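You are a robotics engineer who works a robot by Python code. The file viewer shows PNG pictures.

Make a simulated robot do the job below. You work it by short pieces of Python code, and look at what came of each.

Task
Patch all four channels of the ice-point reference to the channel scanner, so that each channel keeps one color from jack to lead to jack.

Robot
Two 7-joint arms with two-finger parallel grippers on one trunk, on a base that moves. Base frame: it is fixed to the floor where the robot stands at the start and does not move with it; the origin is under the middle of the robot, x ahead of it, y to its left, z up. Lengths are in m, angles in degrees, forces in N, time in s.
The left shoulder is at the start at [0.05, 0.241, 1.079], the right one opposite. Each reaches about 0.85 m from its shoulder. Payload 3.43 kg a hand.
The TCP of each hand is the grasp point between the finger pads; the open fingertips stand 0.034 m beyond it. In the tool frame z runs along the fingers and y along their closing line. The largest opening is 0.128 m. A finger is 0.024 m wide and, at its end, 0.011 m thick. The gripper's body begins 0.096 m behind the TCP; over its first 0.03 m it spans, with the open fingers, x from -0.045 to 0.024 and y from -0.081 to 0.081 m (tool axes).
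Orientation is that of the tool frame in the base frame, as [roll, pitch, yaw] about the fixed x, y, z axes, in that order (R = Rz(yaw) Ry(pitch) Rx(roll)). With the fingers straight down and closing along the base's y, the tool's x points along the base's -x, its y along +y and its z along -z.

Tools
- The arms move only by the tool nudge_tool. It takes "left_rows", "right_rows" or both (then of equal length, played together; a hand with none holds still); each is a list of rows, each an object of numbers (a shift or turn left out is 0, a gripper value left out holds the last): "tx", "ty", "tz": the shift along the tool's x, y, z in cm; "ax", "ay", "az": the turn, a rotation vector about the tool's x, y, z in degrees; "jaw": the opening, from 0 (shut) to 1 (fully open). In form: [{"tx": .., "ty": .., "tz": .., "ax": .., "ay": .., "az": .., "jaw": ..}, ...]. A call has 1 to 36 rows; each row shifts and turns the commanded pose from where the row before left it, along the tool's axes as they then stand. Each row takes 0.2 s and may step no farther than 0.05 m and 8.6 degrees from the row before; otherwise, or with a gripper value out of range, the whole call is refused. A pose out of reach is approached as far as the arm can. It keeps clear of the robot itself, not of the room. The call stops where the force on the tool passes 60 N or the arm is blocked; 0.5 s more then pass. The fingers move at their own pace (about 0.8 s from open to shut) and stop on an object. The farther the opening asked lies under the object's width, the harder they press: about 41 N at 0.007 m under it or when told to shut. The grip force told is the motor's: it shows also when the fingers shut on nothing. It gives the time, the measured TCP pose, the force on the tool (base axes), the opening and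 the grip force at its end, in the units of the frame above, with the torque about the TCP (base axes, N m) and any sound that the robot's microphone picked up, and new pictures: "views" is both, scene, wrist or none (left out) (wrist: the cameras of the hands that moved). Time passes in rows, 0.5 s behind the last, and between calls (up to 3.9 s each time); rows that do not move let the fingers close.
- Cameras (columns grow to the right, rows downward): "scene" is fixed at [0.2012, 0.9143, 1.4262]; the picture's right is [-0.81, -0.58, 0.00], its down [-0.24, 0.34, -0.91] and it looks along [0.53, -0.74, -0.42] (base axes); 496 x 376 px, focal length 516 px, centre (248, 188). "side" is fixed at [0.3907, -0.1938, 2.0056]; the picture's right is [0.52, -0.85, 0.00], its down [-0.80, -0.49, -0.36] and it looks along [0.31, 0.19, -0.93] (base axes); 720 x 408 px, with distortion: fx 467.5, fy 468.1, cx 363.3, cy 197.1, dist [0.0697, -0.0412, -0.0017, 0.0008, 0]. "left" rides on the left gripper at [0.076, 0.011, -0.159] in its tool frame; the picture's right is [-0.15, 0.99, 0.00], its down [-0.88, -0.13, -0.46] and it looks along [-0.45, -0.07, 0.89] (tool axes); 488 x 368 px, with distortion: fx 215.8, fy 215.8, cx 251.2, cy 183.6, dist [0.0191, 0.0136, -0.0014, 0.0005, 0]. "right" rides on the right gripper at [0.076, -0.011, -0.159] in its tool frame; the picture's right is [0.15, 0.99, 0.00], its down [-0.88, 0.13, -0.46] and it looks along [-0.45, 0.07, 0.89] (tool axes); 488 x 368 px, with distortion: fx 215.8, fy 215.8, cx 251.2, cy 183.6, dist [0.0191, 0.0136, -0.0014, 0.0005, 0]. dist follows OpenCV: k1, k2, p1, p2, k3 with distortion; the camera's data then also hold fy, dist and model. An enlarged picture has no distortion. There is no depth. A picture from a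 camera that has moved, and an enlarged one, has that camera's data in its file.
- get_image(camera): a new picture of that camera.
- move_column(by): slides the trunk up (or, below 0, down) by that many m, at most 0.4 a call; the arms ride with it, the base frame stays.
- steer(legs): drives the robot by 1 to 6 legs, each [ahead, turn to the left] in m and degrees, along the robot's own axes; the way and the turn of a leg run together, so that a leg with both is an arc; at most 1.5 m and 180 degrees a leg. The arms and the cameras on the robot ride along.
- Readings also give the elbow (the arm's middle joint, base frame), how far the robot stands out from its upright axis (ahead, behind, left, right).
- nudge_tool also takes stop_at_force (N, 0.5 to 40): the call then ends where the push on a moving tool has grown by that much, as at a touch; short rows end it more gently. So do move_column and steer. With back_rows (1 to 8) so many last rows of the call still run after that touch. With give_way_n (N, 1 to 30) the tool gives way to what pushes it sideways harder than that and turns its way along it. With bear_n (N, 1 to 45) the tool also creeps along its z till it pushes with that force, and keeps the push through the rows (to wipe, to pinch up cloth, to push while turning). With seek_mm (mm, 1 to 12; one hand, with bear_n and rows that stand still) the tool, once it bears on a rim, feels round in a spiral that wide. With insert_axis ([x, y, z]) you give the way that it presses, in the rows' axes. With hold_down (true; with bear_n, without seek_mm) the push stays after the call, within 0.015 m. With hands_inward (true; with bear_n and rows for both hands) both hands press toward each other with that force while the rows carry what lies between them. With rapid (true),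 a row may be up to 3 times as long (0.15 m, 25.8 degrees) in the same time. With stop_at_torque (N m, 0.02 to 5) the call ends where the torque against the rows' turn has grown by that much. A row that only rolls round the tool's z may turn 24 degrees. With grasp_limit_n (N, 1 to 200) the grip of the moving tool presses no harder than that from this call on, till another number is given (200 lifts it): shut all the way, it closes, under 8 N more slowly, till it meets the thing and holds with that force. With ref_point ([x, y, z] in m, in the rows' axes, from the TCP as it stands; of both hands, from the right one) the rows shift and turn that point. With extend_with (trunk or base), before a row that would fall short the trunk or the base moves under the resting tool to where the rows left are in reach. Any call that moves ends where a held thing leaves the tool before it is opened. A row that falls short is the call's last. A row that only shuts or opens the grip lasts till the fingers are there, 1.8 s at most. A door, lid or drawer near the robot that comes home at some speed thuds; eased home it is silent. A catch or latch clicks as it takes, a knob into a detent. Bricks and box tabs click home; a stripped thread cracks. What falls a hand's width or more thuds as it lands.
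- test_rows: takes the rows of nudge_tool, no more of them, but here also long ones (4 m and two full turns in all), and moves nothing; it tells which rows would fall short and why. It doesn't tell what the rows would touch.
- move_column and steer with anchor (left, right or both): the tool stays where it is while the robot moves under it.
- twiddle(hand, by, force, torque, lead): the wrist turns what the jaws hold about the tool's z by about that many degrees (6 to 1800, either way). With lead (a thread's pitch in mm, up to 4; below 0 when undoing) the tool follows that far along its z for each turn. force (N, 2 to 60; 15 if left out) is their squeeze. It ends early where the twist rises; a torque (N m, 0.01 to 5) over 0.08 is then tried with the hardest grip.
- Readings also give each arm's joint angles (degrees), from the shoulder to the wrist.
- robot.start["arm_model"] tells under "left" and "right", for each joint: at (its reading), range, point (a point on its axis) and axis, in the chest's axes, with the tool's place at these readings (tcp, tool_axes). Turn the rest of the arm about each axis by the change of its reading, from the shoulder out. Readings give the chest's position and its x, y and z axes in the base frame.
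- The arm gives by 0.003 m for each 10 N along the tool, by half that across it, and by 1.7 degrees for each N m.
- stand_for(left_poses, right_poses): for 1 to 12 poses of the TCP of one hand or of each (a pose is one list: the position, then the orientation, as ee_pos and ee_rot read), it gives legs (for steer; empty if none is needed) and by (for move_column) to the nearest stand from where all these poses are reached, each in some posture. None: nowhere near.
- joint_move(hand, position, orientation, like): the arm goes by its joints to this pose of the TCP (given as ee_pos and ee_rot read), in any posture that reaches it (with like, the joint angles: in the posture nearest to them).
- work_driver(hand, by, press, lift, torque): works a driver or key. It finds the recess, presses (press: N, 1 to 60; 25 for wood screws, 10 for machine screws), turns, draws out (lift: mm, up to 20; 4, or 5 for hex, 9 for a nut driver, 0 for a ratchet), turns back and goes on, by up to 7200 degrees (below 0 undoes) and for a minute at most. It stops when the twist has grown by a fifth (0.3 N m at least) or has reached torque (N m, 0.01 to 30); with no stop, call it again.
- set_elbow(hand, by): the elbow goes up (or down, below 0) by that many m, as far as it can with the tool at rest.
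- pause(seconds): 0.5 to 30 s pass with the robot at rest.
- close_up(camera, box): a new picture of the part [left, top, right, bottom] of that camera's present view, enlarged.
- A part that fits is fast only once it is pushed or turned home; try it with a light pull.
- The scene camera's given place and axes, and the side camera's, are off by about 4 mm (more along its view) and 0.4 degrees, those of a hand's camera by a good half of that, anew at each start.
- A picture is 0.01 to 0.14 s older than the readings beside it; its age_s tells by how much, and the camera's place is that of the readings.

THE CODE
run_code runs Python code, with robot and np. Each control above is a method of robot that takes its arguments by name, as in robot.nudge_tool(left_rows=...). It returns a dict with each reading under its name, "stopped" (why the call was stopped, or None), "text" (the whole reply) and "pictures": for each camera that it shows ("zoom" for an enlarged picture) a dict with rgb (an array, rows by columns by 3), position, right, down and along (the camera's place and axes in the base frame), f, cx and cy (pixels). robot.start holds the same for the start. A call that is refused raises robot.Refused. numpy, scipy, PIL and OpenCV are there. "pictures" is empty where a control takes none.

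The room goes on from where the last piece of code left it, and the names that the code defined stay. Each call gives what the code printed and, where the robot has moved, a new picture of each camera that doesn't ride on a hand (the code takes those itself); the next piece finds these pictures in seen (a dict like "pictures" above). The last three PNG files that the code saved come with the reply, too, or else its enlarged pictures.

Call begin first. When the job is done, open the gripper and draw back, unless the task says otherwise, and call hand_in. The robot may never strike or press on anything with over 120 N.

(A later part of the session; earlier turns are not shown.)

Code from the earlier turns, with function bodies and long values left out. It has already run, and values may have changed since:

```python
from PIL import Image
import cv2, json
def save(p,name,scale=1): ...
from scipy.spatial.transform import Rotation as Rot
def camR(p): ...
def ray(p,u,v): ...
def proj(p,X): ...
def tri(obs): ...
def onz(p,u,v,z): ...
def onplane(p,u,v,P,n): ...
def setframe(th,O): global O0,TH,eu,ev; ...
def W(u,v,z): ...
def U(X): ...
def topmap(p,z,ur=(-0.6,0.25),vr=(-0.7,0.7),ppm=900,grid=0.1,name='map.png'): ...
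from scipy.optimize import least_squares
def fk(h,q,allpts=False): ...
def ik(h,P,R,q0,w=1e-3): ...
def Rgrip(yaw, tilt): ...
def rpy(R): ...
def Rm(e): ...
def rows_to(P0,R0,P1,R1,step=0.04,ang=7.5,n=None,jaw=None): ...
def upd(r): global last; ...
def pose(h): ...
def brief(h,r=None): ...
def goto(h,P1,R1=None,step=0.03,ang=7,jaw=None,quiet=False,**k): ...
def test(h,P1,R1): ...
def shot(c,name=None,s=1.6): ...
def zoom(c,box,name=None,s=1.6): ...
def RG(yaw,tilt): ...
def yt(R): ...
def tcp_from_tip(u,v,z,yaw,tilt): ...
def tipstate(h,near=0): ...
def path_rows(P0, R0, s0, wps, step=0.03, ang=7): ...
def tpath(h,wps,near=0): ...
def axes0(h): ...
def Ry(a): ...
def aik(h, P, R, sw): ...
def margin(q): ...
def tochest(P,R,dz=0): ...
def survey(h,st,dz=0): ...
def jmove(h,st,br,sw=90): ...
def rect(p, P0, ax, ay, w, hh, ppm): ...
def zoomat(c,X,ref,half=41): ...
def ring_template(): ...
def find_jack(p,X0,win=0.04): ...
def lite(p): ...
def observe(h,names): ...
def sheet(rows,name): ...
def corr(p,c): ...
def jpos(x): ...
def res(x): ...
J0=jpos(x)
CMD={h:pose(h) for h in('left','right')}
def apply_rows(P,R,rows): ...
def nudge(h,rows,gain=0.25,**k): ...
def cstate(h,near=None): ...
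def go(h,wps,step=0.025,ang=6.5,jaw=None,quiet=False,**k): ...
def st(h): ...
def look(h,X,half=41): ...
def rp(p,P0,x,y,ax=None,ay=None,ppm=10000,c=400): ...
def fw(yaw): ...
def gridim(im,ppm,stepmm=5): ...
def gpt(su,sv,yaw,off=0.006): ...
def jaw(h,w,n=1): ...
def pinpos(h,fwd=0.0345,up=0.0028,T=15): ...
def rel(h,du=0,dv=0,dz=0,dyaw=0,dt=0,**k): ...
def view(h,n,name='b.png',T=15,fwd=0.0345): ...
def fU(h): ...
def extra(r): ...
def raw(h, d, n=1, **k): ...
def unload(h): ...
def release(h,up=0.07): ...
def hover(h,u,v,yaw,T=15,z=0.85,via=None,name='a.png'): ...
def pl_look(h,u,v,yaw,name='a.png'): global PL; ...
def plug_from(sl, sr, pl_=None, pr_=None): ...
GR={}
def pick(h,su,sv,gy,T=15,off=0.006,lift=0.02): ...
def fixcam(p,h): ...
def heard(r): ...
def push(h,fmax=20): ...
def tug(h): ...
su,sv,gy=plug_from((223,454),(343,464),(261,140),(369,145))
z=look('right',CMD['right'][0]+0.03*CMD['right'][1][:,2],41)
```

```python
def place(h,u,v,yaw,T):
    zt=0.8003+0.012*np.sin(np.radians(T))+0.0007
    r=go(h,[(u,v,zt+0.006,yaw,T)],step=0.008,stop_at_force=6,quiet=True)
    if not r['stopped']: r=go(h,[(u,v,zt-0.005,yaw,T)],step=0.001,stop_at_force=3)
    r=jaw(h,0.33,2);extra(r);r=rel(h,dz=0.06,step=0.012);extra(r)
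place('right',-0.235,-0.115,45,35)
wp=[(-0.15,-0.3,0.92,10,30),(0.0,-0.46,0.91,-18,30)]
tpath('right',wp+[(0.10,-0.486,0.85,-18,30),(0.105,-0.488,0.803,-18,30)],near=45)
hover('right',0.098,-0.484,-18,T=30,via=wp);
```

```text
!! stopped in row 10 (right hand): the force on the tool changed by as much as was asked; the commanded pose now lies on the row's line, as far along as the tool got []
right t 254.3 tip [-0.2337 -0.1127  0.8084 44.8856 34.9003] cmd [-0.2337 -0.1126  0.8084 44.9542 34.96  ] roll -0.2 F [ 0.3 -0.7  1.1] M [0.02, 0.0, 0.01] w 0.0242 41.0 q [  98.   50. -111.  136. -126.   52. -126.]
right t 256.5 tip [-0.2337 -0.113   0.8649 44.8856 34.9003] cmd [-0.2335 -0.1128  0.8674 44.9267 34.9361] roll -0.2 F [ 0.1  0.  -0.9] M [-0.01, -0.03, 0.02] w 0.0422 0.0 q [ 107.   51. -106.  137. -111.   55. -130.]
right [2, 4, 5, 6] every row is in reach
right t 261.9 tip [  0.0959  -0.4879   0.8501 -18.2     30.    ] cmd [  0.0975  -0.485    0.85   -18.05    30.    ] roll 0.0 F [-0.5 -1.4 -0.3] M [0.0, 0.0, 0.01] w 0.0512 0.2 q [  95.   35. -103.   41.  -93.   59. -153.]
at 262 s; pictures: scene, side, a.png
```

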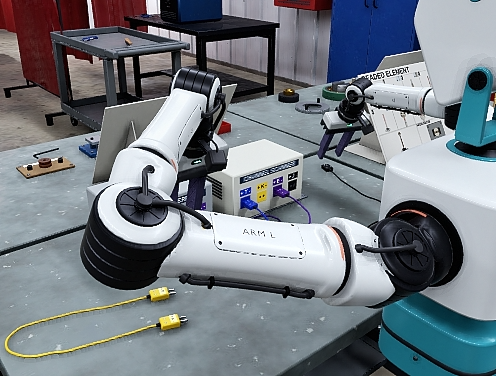

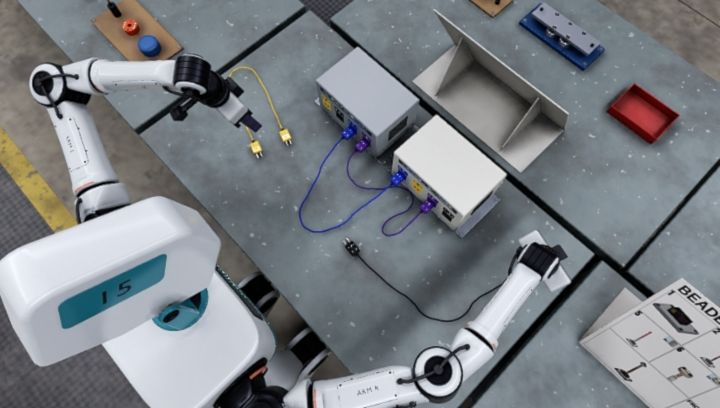

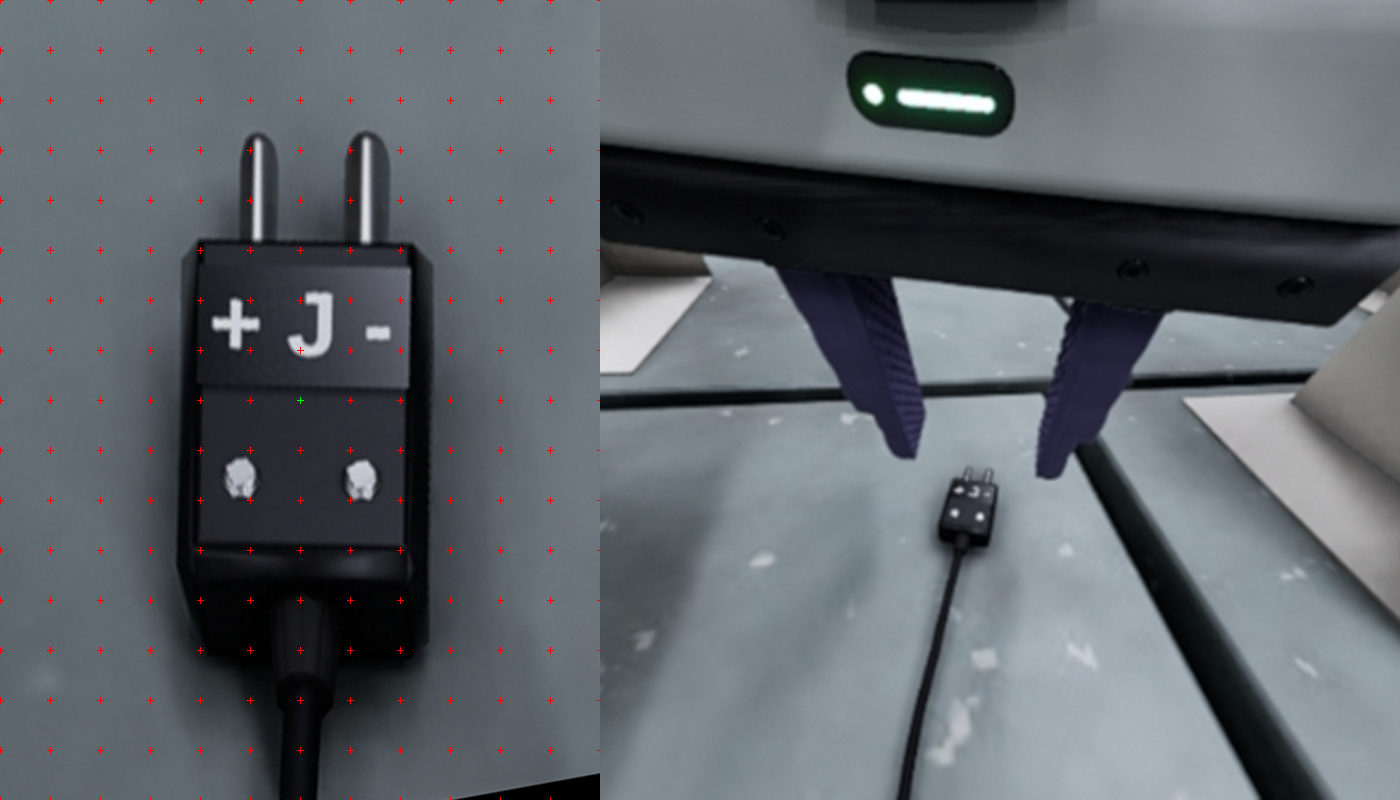

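```python
su,sv,gy=plug_from((240,477),(361,479),(251,150),(360,150))
pick('right',su,sv,gy,T=30,off=0.007,lift=0.04)
z=look('right',CMD['right'][0]+0.03*CMD['right'][1][:,2],41);save(z,'c.png',1.5)
go('right',[(0.0,-0.42,0.865,-5,30),(-0.08,-0.33,0.865,0,30),(-0.085,-0.24,0.86,0,30),(-0.07,-0.231,0.8567,0,30)],step=0.013,ang=5)
shot('right','b.png',1.6)
go('right',[(-0.045,-0.231,0.8567,0,30)],step=0.008,stop_at_force=5)
def view(h,n,name='b.png',g=None):
    g=g or GR[h]
    zz=look(h,J0[n]-0.012*eu,41);Pp,f,nn=pinpos(h,fwd=g['fwd'],up=g['up'],T=g['T'])
    a=cv2.resize(zz['rgb'][::-1,::-1].copy(),(787,600),interpolation=cv2.INTER_CUBIC)
    im=np.hstack([a,rect(zz,Pp-0.01*f,np.cross(f,nn),f,0.05,0.06,10000)])
    if n[1]=='J': im=(255*(im/255.)**0.55).astype(np.uint8)
    im[:,787:]=gridim(im[:,787:],10000)
    Image.fromarray(im).save(name);return zz
view('right','sJ','a.png');
```

```text
angles -0.946951446773465 -0.8733436290602004
screws [ 0.0906 -0.4816  0.8134] yaw -18.897879568297956 spacing 121.01652779682617
!! stopped in row 7 (right hand): the force on the tool changed by as much as was asked; the commanded pose now lies on the row's line, as far along as the tool got []
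right t 265.7 tip [  0.0959  -0.4837   0.8058 -19.1     30.    ] cmd [  0.0959  -0.4837   0.8058 -18.9787  30.    ] roll -0.0 F [-0.6  0.8  0.1] M [0.02, -0.02, -0.02] w 0.0512 0.1 q [  90.   35. -103.   41.  -94.   55. -150.]
right t 267.5 tip [  0.0959  -0.4835   0.8059 -19.1     30.    ] cmd [  0.0959  -0.4836   0.8062 -19.0272  30.    ] roll -0.0 F [ 0.4 -0.3  0. ] M [0.01, -0.01, -0.01] w 0.0239 41.1 q [  90.   35. -103.   41.  -94.   55. -150.]
right t 269.2 tip [  0.0952  -0.4838   0.8457 -19.1     30.    ] cmd [  0.0957  -0.4837   0.8461 -19.0454  30.    ] roll -0.0 F [-0.4  0.5 -0.4] M [-0.01, -0.03, -0.01] w 0.0239 41.4 q [  94.   35. -103.   42.  -94.   59. -151.]
right t 275.2 tip [-0.0707 -0.2302  0.8571  0.0495 29.9006] cmd [-0.0702 -0.2308  0.8568  0.0124 29.9751] roll 0.3 F [-0.3 -0.2 -0.3] M [-0.01, -0.01, -0.04] w 0.0239 40.7 q [ 103.   44. -104.  107. -110.   69. -111.]
right t 276.6 tip [-0.0447 -0.2321  0.8571 -0.0012 29.8011] cmd [-0.0449 -0.2313  0.8568 -0.0002 29.9502] roll 0.3 F [-0.2 -0.5 -0.3] M [0.0, 0.01, 0.02] w 0.0239 41.7 q [ 102.   41. -104.  101. -109.   68. -115.]
at 277 s; pictures: scene, side, c.png, b.png, a.png
```

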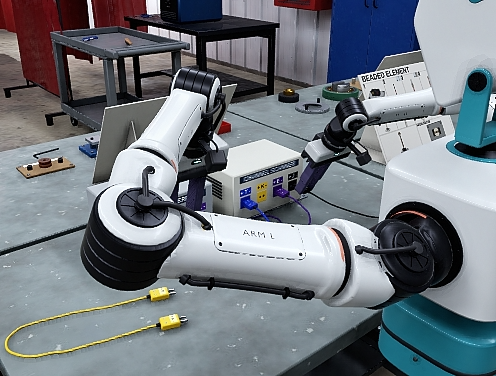

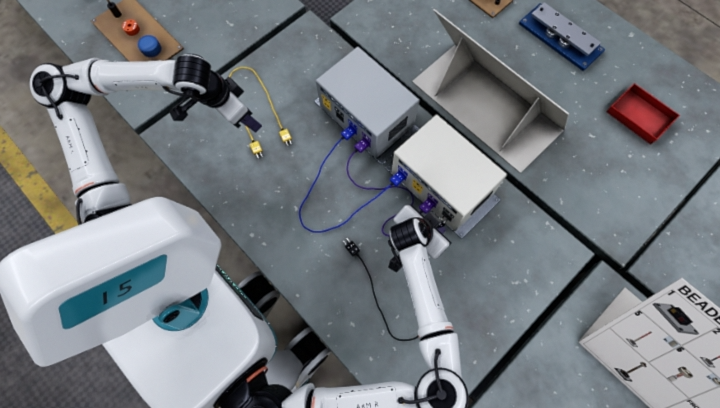

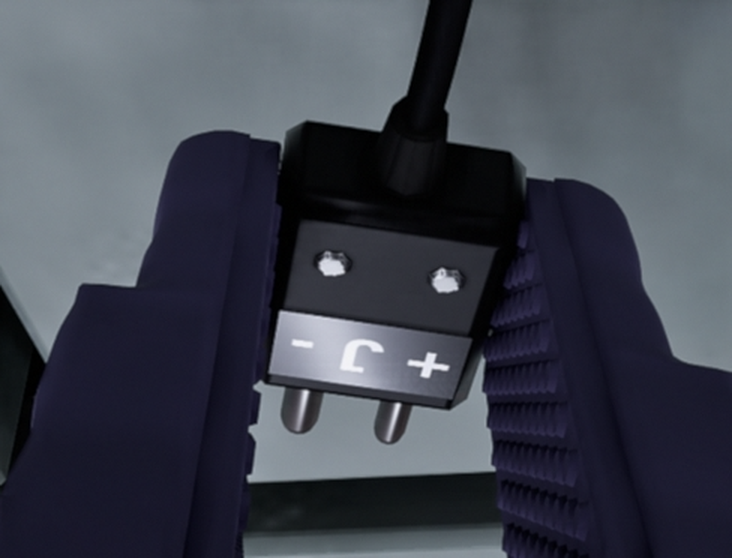

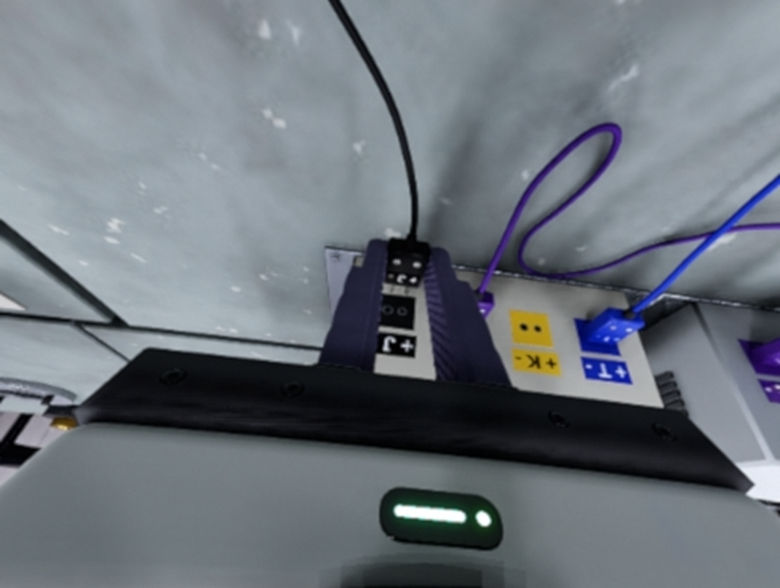

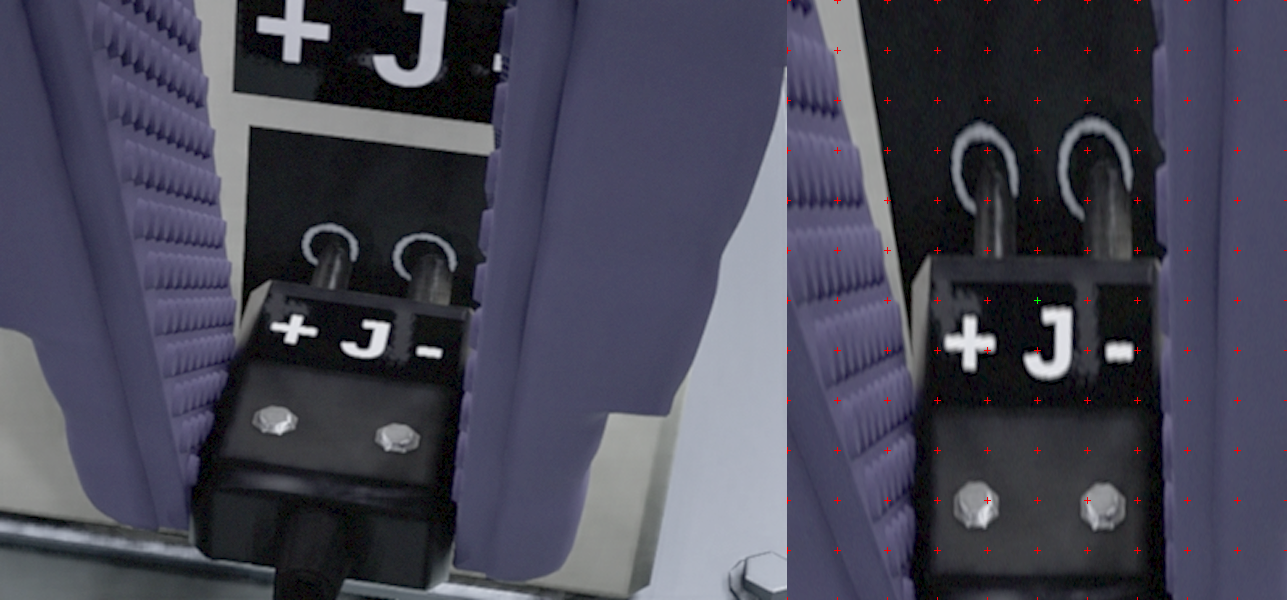

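```python
rel('right',dv=0.0012)
view('right','sJ','a.png')
zs_=zoom('scene',[255,155,337,217]);im=(255*(zs_['rgb']/255.)**0.55).astype(np.uint8);Image.fromarray(im).resize((1488,1128),Image.LANCZOS).crop((300,250,1200,950)).save('b.png')
```

```text
right t 277.0 tip [-0.0435 -0.2298  0.8569  0.0994 29.9011] cmd [-0.0446 -0.23    0.8568  0.0247 29.9378] roll 0.3 F [-0.1  0.2 -0.5] M [-0.01, 0.01, 0.03] w 0.0239 41.1 q [ 102.   41. -104.  101. -109.   68. -115.]
at 277 s; pictures: scene, side, a.png, b.png
```

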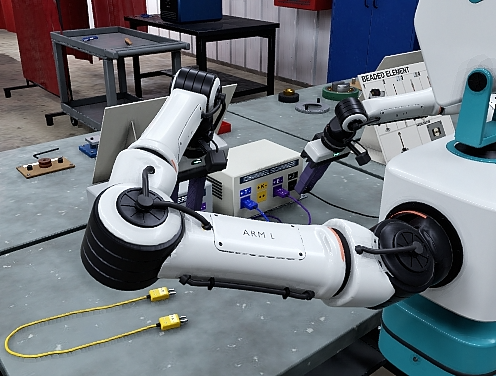

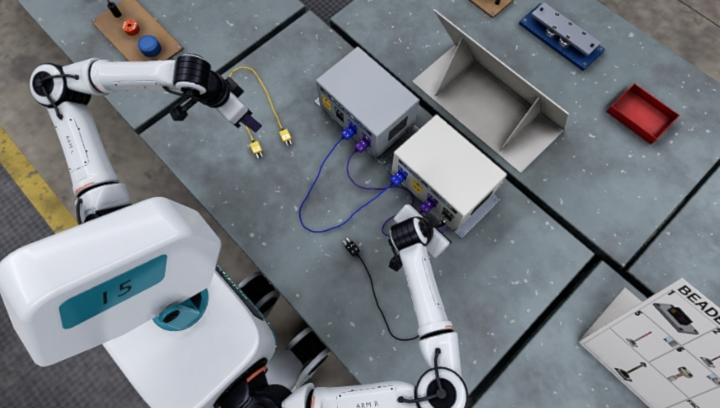

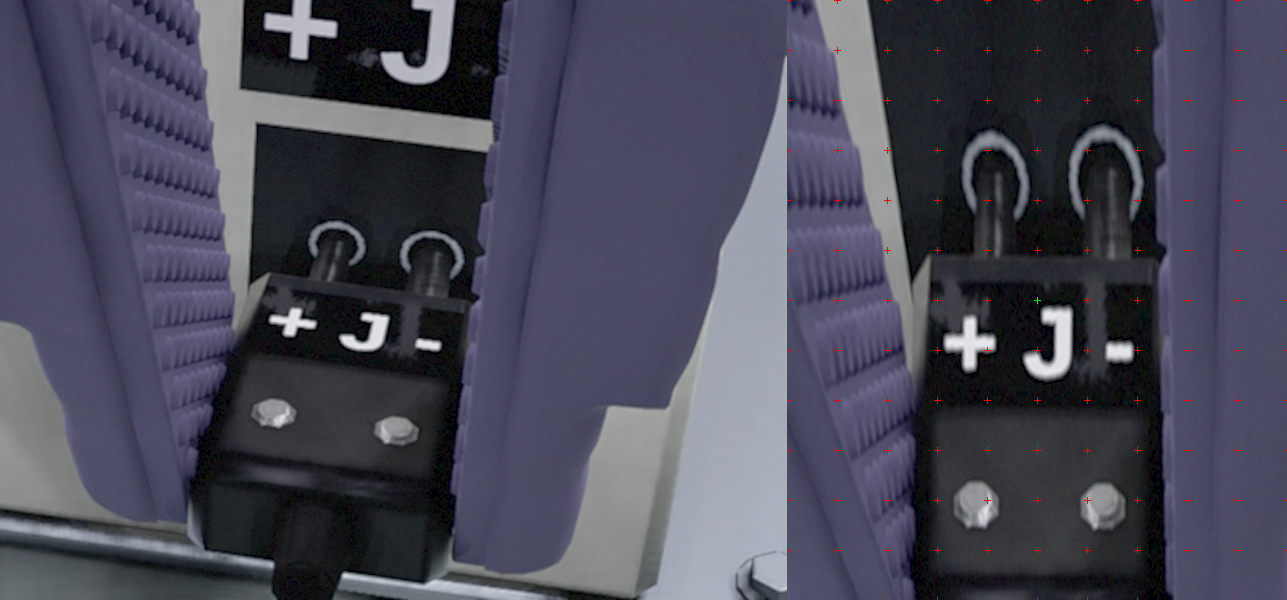

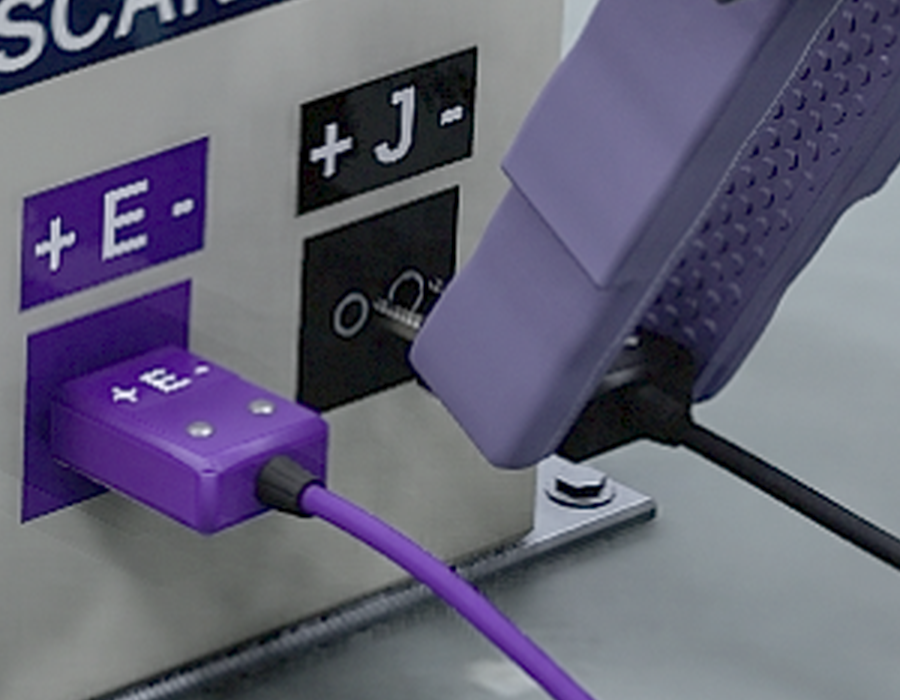

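```python
MP=np.array([[0,0.00595,0.0062],[0,-0.00595,0.0062],[0.0148,0.0068,0.0062],[0.0142,-0.0074,0.0062],[0.0387,0.00557,0],[0.0383,-0.00557,0]])
def fit_inhand(h,g,pts):
    Pp,f,n=pinpos(h,fwd=g['fwd'],up=g['up'],T=g['T']);l=np.cross(n,f);P,R=CMD[h]
    cam=fixcam(dict(f=1000,cx=0,cy=0),h);C=cam['position'];B=np.array([f,l,n]).T;c=B.T@(C-(Pp-0.01*f))
    def model(x):
        X=(Rot.from_euler('y',-x[3]).as_matrix()@MP.T).T+np.array([-0.0305+x[0],x[1],x[2]])
        t=c[2]/(c[2]-X[:,2]);Y=c+(X-c)*t[:,None];return np.c_[787+250-Y[:,1]*1e4,300-Y[:,0]*1e4]
    s=least_squares(lambda x:np.r_[((model(x)-pts)*np.array([[1,.5]]*4+[[.7,.25]]*2)).ravel(),x[2]/0.003],np.zeros(4),x_scale=[1e-3,1e-3,1e-3,0.02])
    print('dx,dy,dz mm',s.x[:3]*1000,'pitch up',np.degrees(s.x[3]),'res',(model(s.x)-pts).round(0).ravel(),'sd',np.sqrt(np.diag(np.linalg.inv(s.jac.T@s.jac)))*[1e3,1e3,1e3,57],'elev',np.degrees(np.arctan2(c[2],-c[0])))
    return s.x
fit_inhand('right',dict(T=15,fwd=0.0345,up=0.0028),np.array([(981,553),(1104,555),(973,398),(1121,406),(996,192+27),(1108,192+32)]))
fit_inhand('right',GR['right'],np.array([(976,503),(1103,505),(969,343),(1119,352),(995,148+36),(1107,148+42)]))
```

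```text
dx,dy,dz mm [-0.2522 -1.3067  1.0766] pitch up -1.2932769717623858 res [ 0. -1.  2. -3. -0.  3.  0.  1. -2. -0. -2. -1.] sd [0.8187 0.0968 1.0449 0.5011] elev 48.36052696251897
dx,dy,dz mm [ 0.3518 -1.2966  1.6076] pitch up 0.39006828425645795 res [ 2.  0.  1. -2. -1.  2.  1. -1. -4.  2. -3.  0.] sd [1.0624 0.0975 0.8132 0.3287] elev 35.22138065281416
at 277 s; pictures: none, as the robot has not moved
```

```python
rel('right',du=0.002,dz=-0.002,dt=-1)
view('right','sJ','a.png')
zs_=zoom('scene',[255,155,337,217]);im=(255*(zs_['rgb']/255.)**0.55).astype(np.uint8);Image.fromarray(im).resize((1488,1128),Image.LANCZOS).crop((300,250,1200,950)).save('b.png')
```

```text
right t 277.6 tip [-0.042  -0.2304  0.856   0.0559 28.7006] cmd [-0.0424 -0.2301  0.8551  0.0324 28.8784] roll -0.3 F [ 0.5  0.  -0.1] M [0.0, 0.0, 0.0] w 0.0239 40.8 q [ 102.   40. -104.   99. -108.   68. -116.]
at 278 s; pictures: scene, side, a.png, b.png
```

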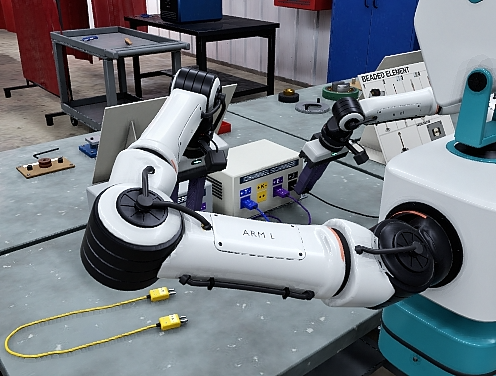

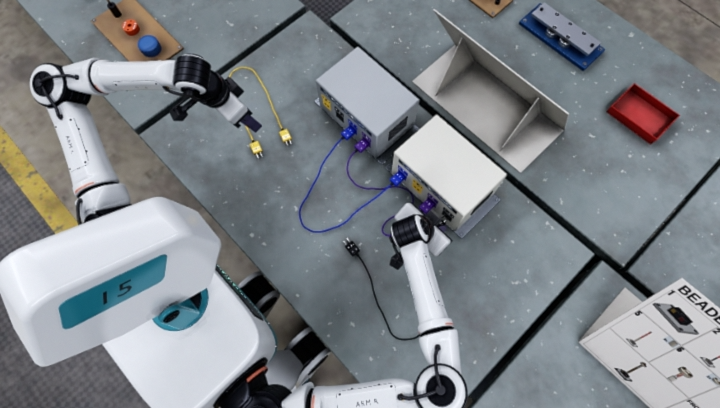

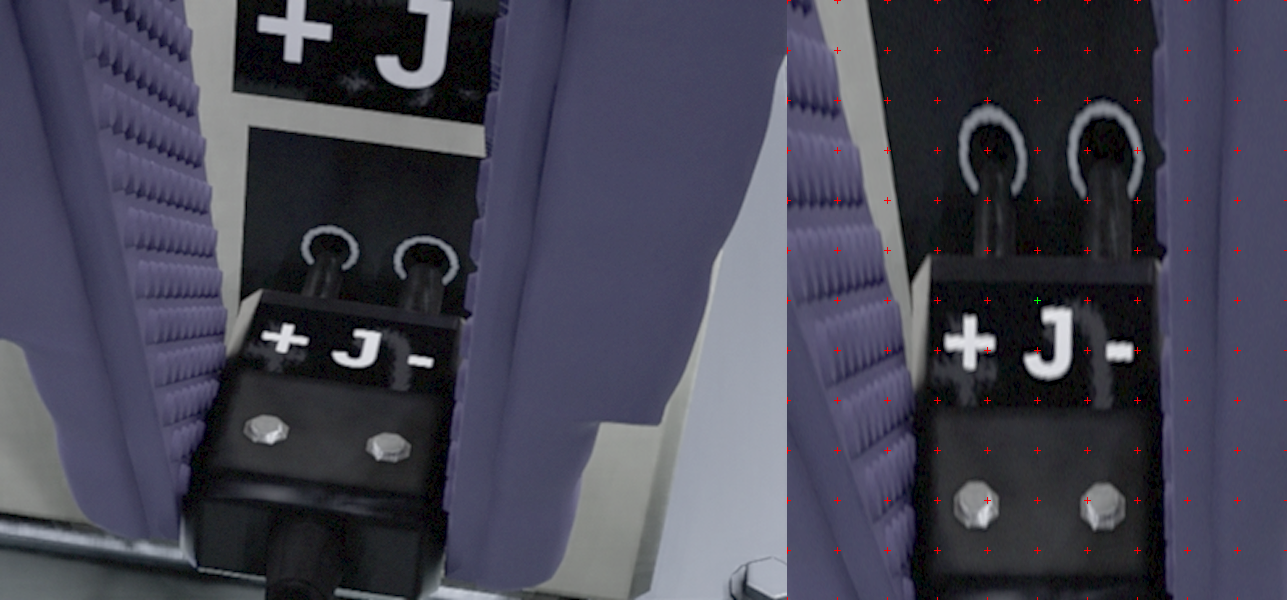

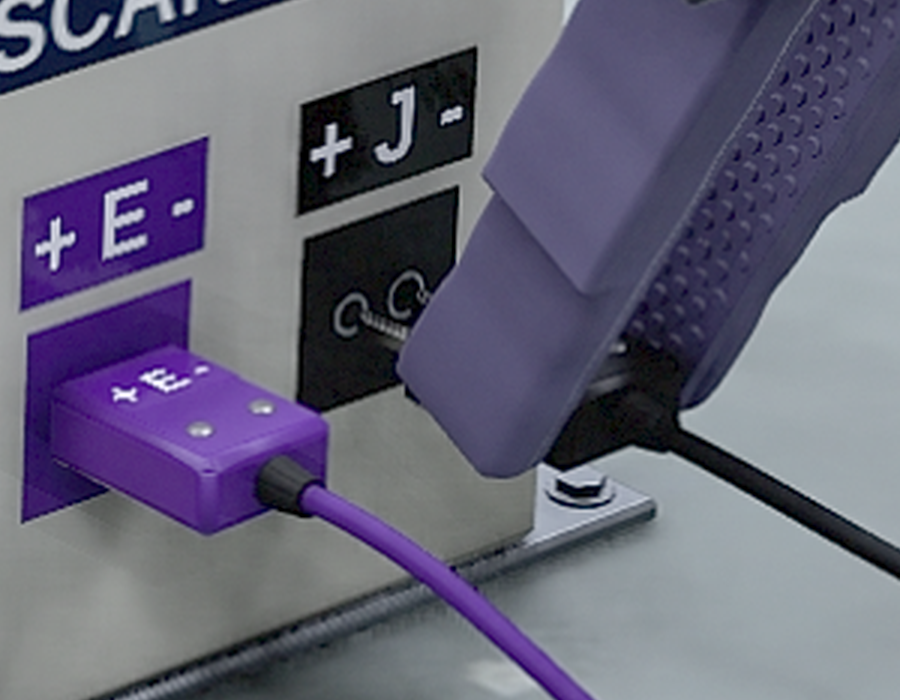

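```python
r=rel('right',du=0.006,dv=0.0002,step=0.001,stop_at_force=4);extra(r)
view('right','sJ','a.png');
```

```text
right t 279.3 tip [-0.037  -0.2298  0.8557  0.104  28.7003] cmd [-0.0366 -0.2299  0.8553  0.0503 28.8339] roll -0.2 F [-1.8  0.6  0.1] M [0.04, 0.03, 0.01] w 0.0239 40.8 q [ 102.   39. -104.   98. -107.   68. -117.]
at 279 s; pictures: scene, side, a.png
```

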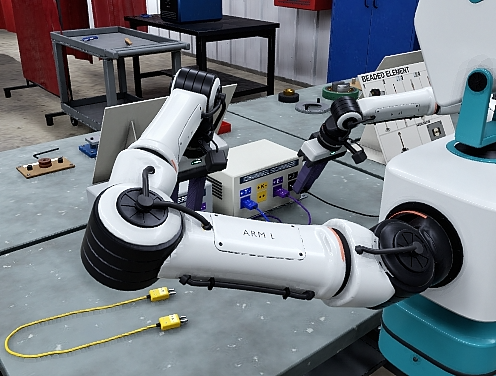

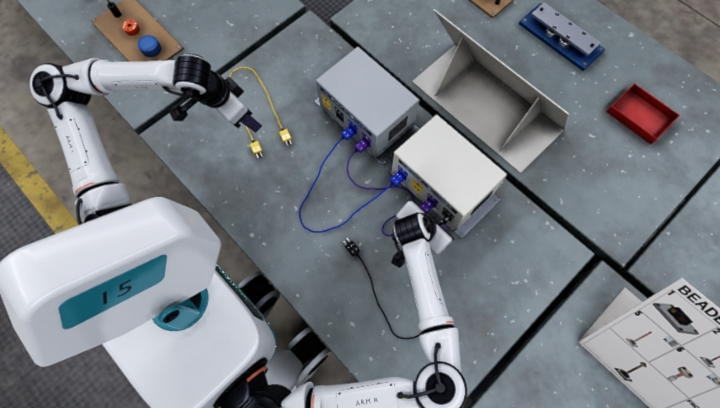

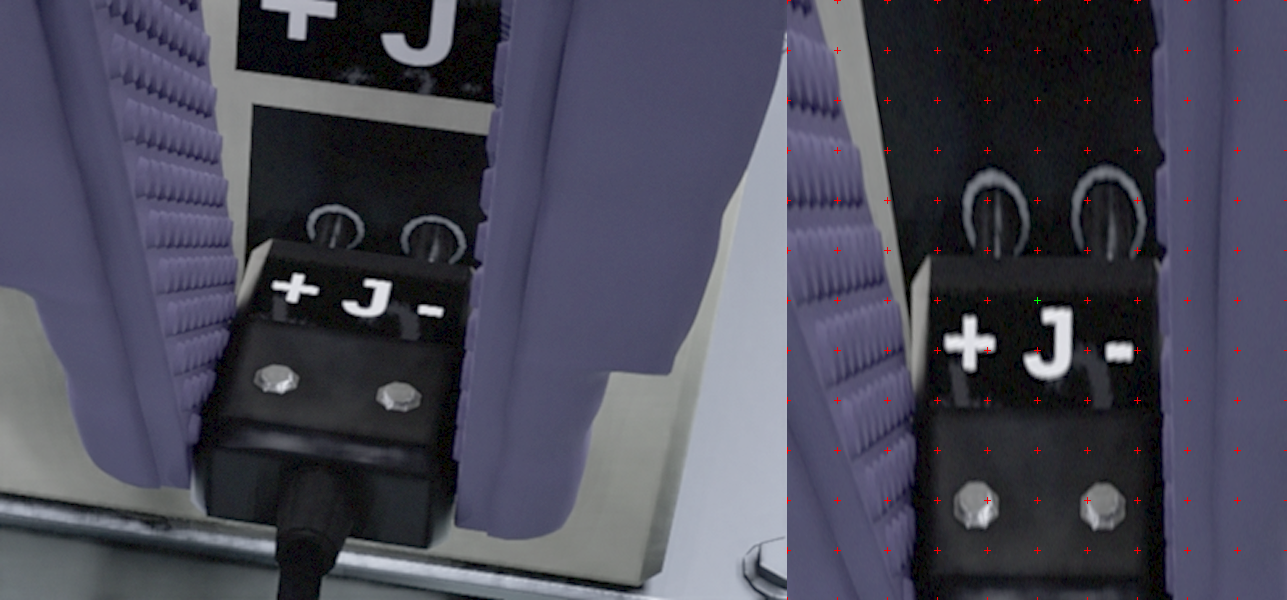

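```python
if push('right'):
    unload('right');tug('right');release('right')
    go('right',[(-0.13,-0.33,0.96,0,25),(-0.2,-0.43,0.98,0,25)])
    Dn=shot('side');a=U(onz(Dn,352,248,0.81));b=U(onz(Dn,346,240,0.807));yy=np.degrees(np.arctan2(*(b-a)[1::-1]));print(a,yy)
    tpath('left',[(-0.22,0.05,0.95,50,15),(a[0],a[1],0.89,75,15),(a[0],a[1],0.803,75,15)])
    zoom('side',[320,170,480,350],'b.png',1.5)
```

```text
0 [-0.0349 -0.2309  0.8552] [-4.1  0.3  0.4] [] 
1 [-0.0335 -0.2306  0.8554] [-3.8  0.6 -1.8] [] 
2 [-0.0329 -0.2302  0.8555] [-3.4  0.4 -0.8] [] 
3 [-0.0312 -0.2301  0.8573] [-7.7  0.8  0. ] [] 
4 [-0.0301 -0.2307  0.8562] [-9.8 -0.4  0.8] [] 
5 [-0.0289 -0.2304  0.8559] [-13.   -0.1   1.2] [] 
6 [-0.0272 -0.2303  0.8556] [-9.3 -0.5  1.2] ['heard: snap'] 
7 [-0.0268 -0.2303  0.8557] [-13.9   0.2   1.2] [] 
8 [-0.0267 -0.2304  0.8557] [-15.8  -0.    0.7] [] 
9 [-0.0258 -0.2309  0.8547] [-20.8  -2.6   1.4] [] 
unloaded 3 [-0.529  -0.3466 -0.9   ] [-0.0248 -0.2309  0.8555  0.0036 28.8003]
tug [ 4.6  2.2 -2.6] moved mm -0.1087256121623699
unloaded 2 [-2.2567  1.8861 -1.2   ] [-0.0249 -0.2309  0.8556  0.152  28.7001]
right t 292.9 tip [-0.0228 -0.2323  0.8542  0.1036 28.8003] cmd [-0.0228 -0.2323  0.8542  0.1036 28.8003] roll -0.2 F [-0.4 -0.2 -0.6] M [0.0, 0.04, 0.0] w 0.034 0.0 q [ 101.   38. -103.   94. -107.   68. -119.]
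right t 294.6 tip [-0.0385 -0.2312  0.8853  0.1036 28.8003] cmd [-0.0357 -0.232   0.8845  0.1036 28.8002] roll -0.2 F [0.3 0.2 0.2] M [-0.03, 0.02, -0.03] w 0.034 0.0 q [ 105.   40. -103.   97. -104.   70. -119.]
right t 295.6 tip [-0.066  -0.2302  0.9265  0.1033 28.9003] cmd [-0.0658 -0.2316  0.925   0.1036 28.8252] roll -0.2 F [-0.2 -0.9 -0.6] M [0.0, -0.02, -0.01] w 0.034 0.0 q [ 110.   42. -100.  103. -101.   76. -117.]
right t 298.0 tip [-0.2031 -0.4313  0.9781  0.0292 25.5006] cmd [-0.2008 -0.4303  0.9795  0.0071 25.1251] roll 0.3 F [ 0.9 -0.2  0.2] M [0.0, 0.02, -0.02] w 0.034 0.2 q [ 119.   84.  -93.  120.  -89.   91. -144.]
[-0.2316 -0.1145  0.81  ] 81.78340700605604
left [2, 3, 4] every row is in reach
at 298 s; pictures: scene, side, b.png
```

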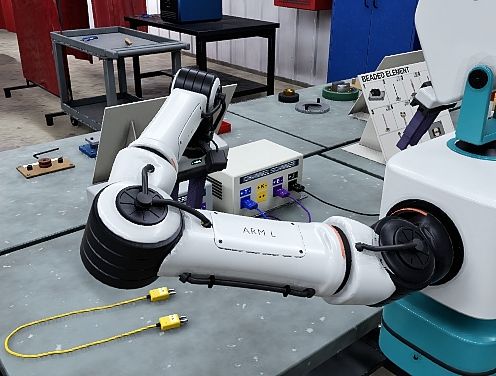

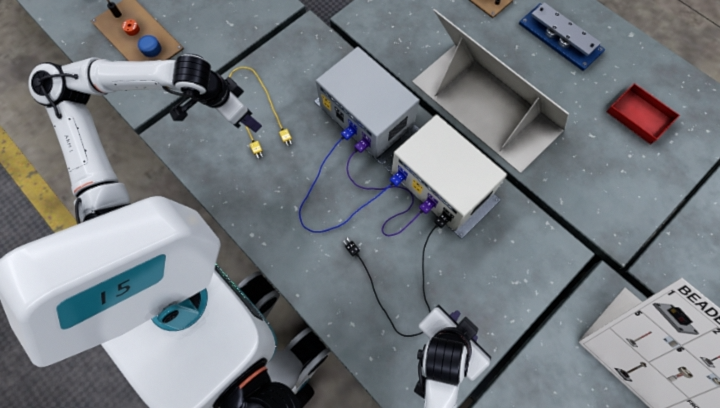

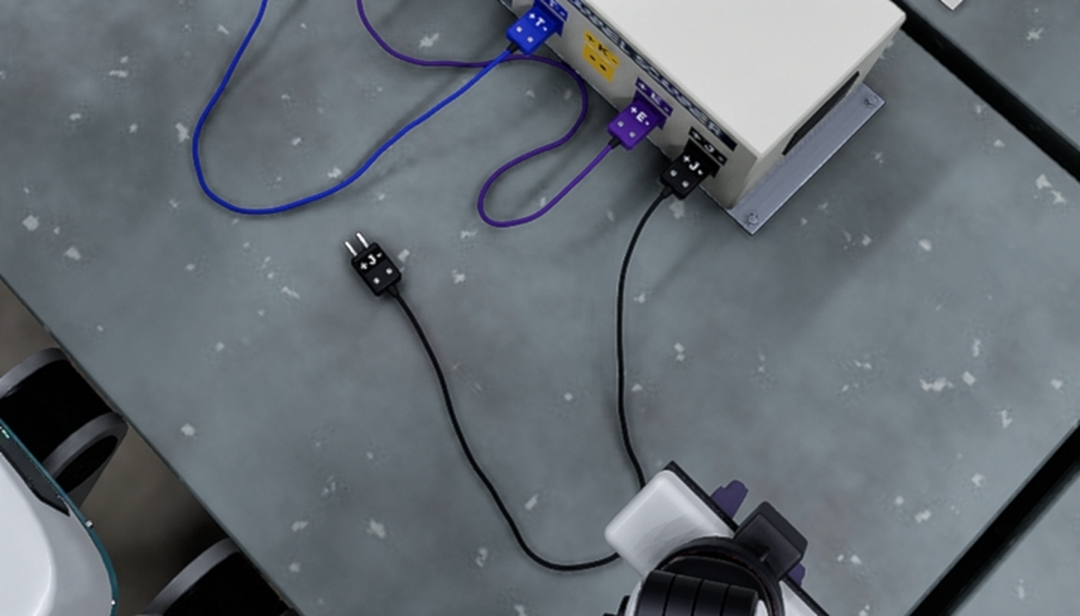

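```python
go('right',[(-0.17,-0.49,1.0,-10,20)])
hover('left',-0.233,-0.114,79,via=[(-0.22,0.05,0.95,50,15)]);
```

```text
right t 299.2 tip [ -0.1707  -0.4907   0.9974 -10.0316  20.0002] cmd [ -0.1702  -0.4902   0.9993 -10.0079  20.    ] roll 0.2 F [-0.5  0.1  0.7] M [0.03, 0.0, 0.02] w 0.034 0.1 q [ 118.   76.  -92.  101.  -90.   97. -146.]
left t 303.4 tip [-0.2312 -0.1179  0.8523 78.8261 15.1   ] cmd [-0.2326 -0.115   0.8506 78.9565 15.025 ] roll 0.1 F [0.4 0.3 0.1] M [0.0, 0.0, 0.02] w 0.051 0.0 q [ 112.  -16. -111.   71.  -65.   88.  -22.]
at 303 s; pictures: scene, side, a.png
```

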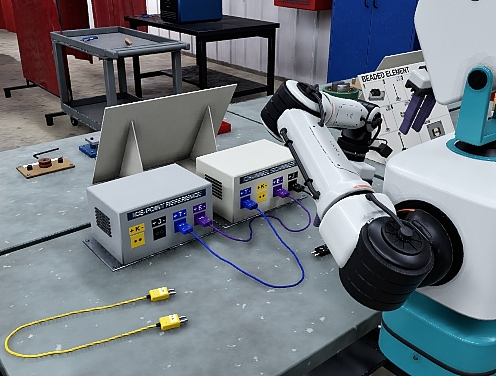

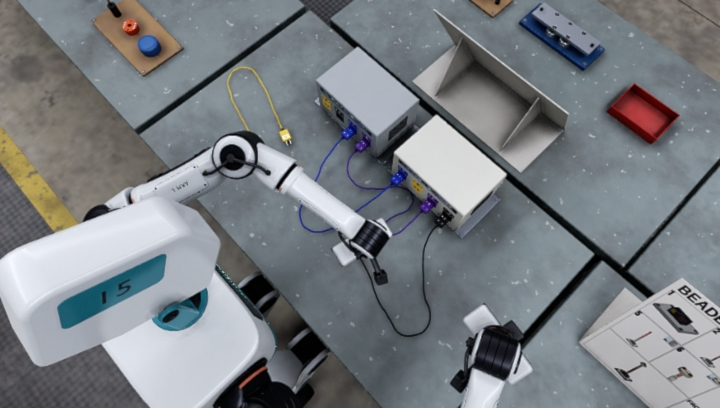

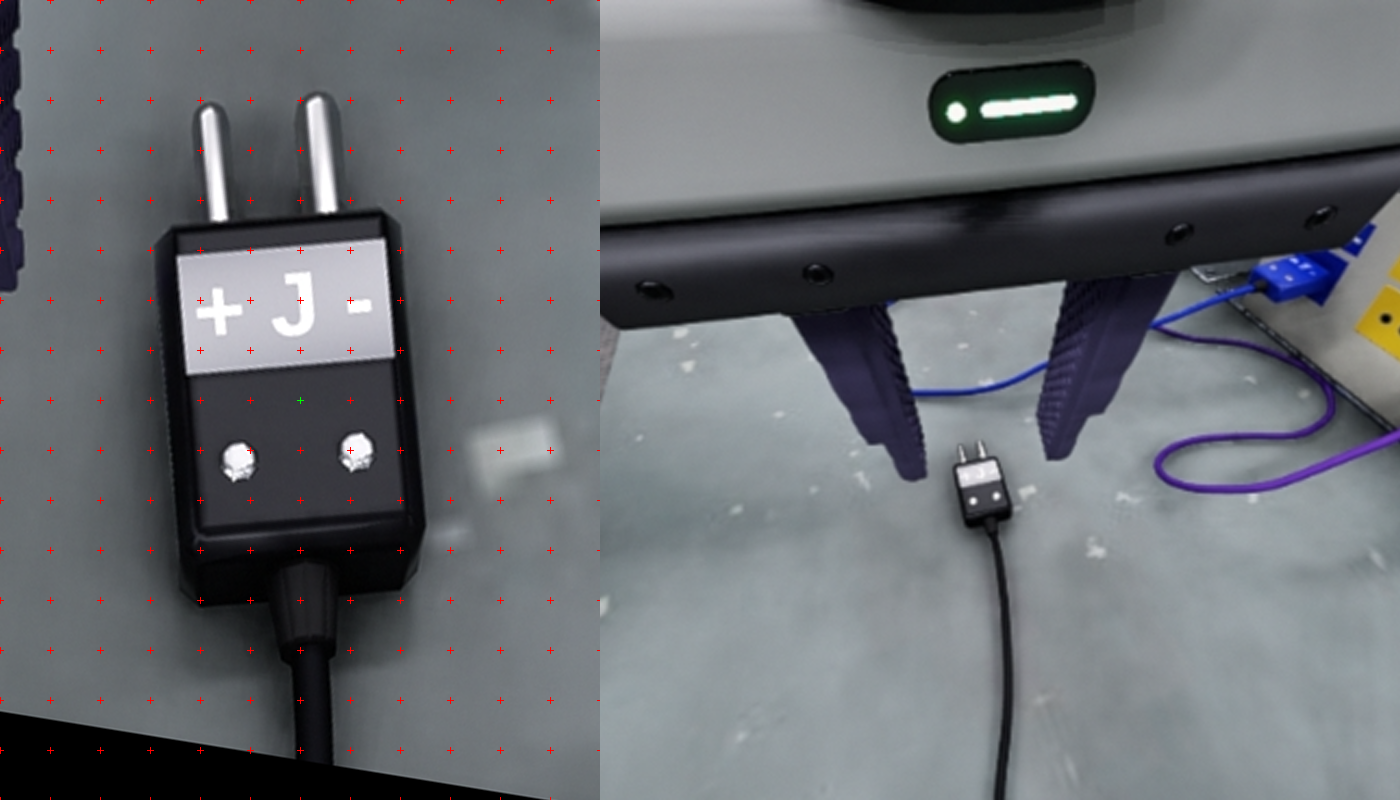

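```python
su,sv,gy=plug_from((238,461),(356,451),(210,120),(318,110))
pick('left',su,sv,gy,lift=0.06)
go('left',[(-0.22,0.02,0.88,75,15),(-0.18,0.13,0.88,40,15),(-0.11,0.175,0.875,5,15),(-0.068,0.177,0.8535,0,15)],step=0.015,ang=5.5)
shot('left','b.png',1.6)
go('left',[(-0.046,0.177,0.8535,0,15)],step=0.008,stop_at_force=5)
view('left','iJ','a.png');
```

```text
angles 4.84400037508068 5.527540151656172
screws [-0.2344 -0.1194  0.8134] yaw 84.29969355946434 spacing 118.4229707446997
!! stopped in row 10 (left hand): the force on the tool changed by as much as was asked; the commanded pose now lies on the row's line, as far along as the tool got []
left t 308.0 tip [-0.2348 -0.1139  0.8029 84.4761 14.7004] cmd [-0.2346 -0.1138  0.8029 84.3704 14.88  ] roll 0.3 F [-0.9 -1.1  1.2] M [0.02, -0.01, 0.01] w 0.051 0.2 q [ 108.  -16. -115.   71.  -67.   83.  -16.]
left t 309.7 tip [-0.2337 -0.113   0.8039 84.2738 15.2   ] cmd [-0.2343 -0.1135  0.8037 84.3318 15.008 ] roll -0.1 F [-0.4  0.9  0.4] M [0.01, 0.03, 0.01] w 0.024 41.1 q [ 108.  -16. -115.   71.  -67.   84.  -16.]
left t 311.7 tip [-0.2348 -0.1155  0.8639 84.3    15.2   ] cmd [-0.2344 -0.114   0.8638 84.3239 15.056 ] roll 0.0 F [ 0.1  0.8 -0.9] M [0.0, -0.03, 0.02] w 0.024 40.5 q [ 113.  -15. -110.   71.  -64.   89.  -18.]
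left t 318.0 tip [-0.0691  0.1776  0.8534  0.2259 15.    ] cmd [-0.0683  0.1771  0.8535  0.0565 15.    ] roll 0.1 F [-0.4  0.1 -0.4] M [0.01, -0.02, 0.0] w 0.024 40.8 q [ 111.   39. -114.   90.  -85.   69. -130.]
left t 319.5 tip [-0.0463  0.1769  0.8532 -0.2    14.9   ] cmd [-0.0461  0.177   0.8534 -0.05   14.975 ] roll -0.0 F [ 0.  -1.3 -0.2] M [-0.02, 0.02, -0.01] w 0.024 40.7 q [ 109.   36. -113.   84.  -84.   70. -135.]
at 319 s; pictures: scene, side, b.png, a.png
```

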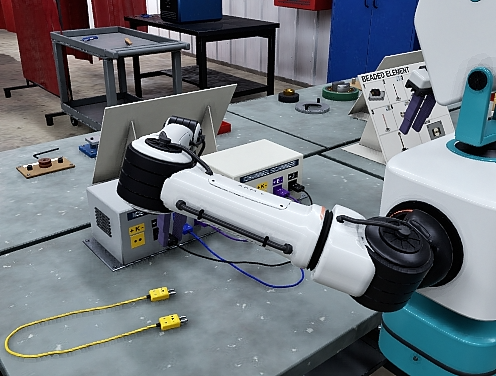

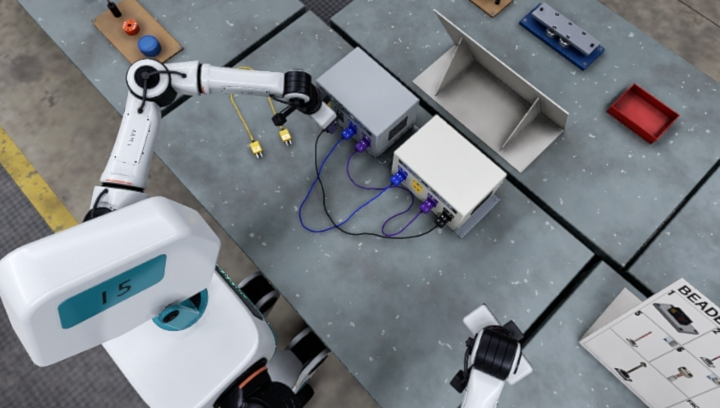

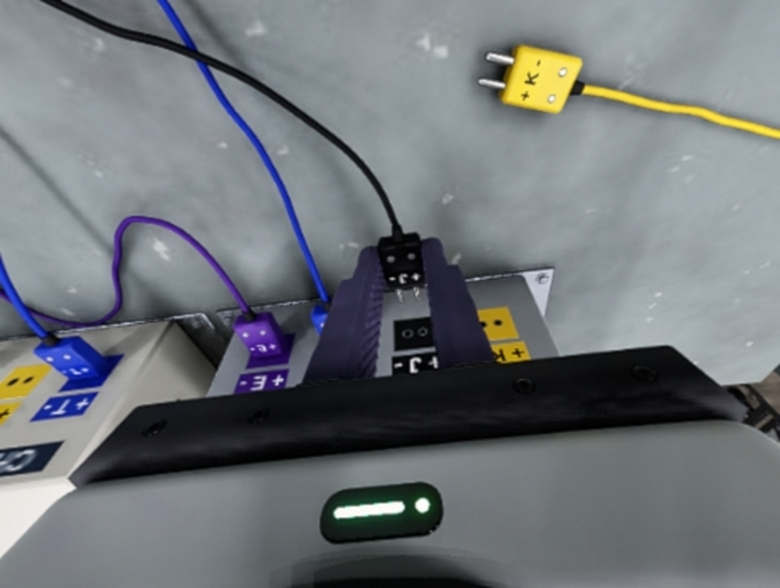

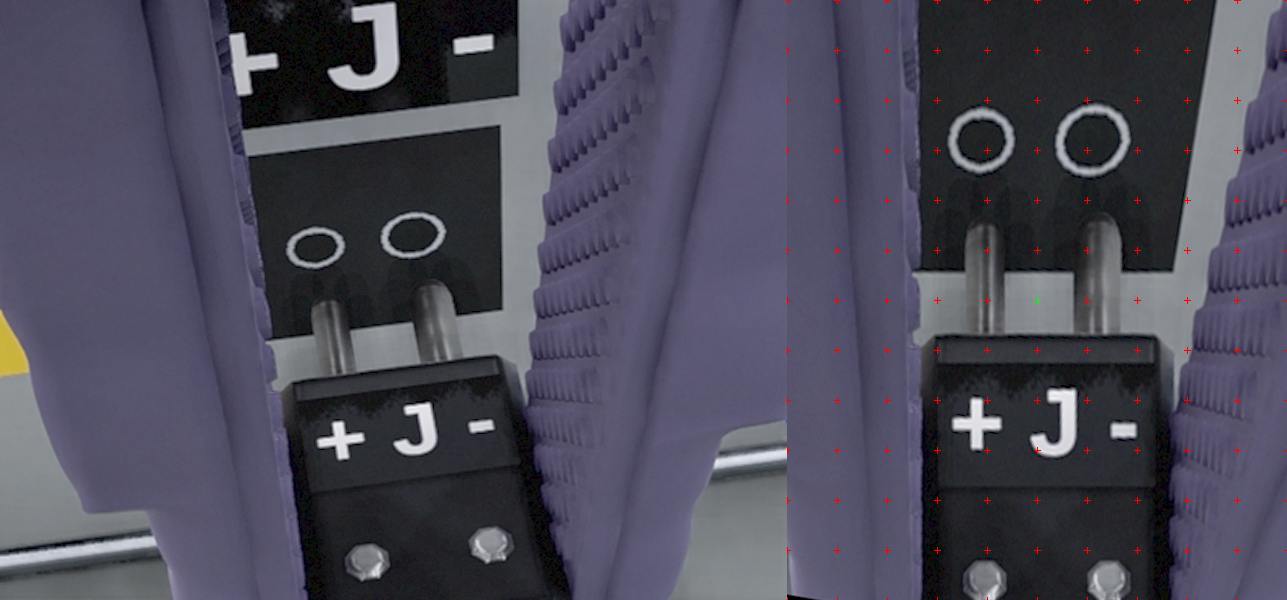

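```python
rel('left',du=0.005,dv=0.0004,dz=0.0006)
r=rel('left',du=0.007,step=0.001,stop_at_force=4);extra(r)
view('left','iJ','a.png');
```

```text
left t 320.2 tip [-0.0407  0.1759  0.8544 -0.2    14.9   ] cmd [-0.041   0.177   0.8541 -0.0875 14.9563] roll -0.0 F [-0.1 -0.4 -0.6] M [0.0, 0.0, 0.02] w 0.024 41.1 q [ 108.   36. -113.   82.  -84.   70. -136.]
left t 321.8 tip [-0.035   0.1784  0.8526 -0.3255 14.8   ] cmd [-0.0342  0.1773  0.8538 -0.147  14.9172] roll -0.1 F [-0.7 -0.2 -0.8] M [0.02, 0.05, 0.02] w 0.024 41.3 q [ 108.   35. -113.   80.  -83.   70. -137.]
at 322 s; pictures: scene, side, a.png
```

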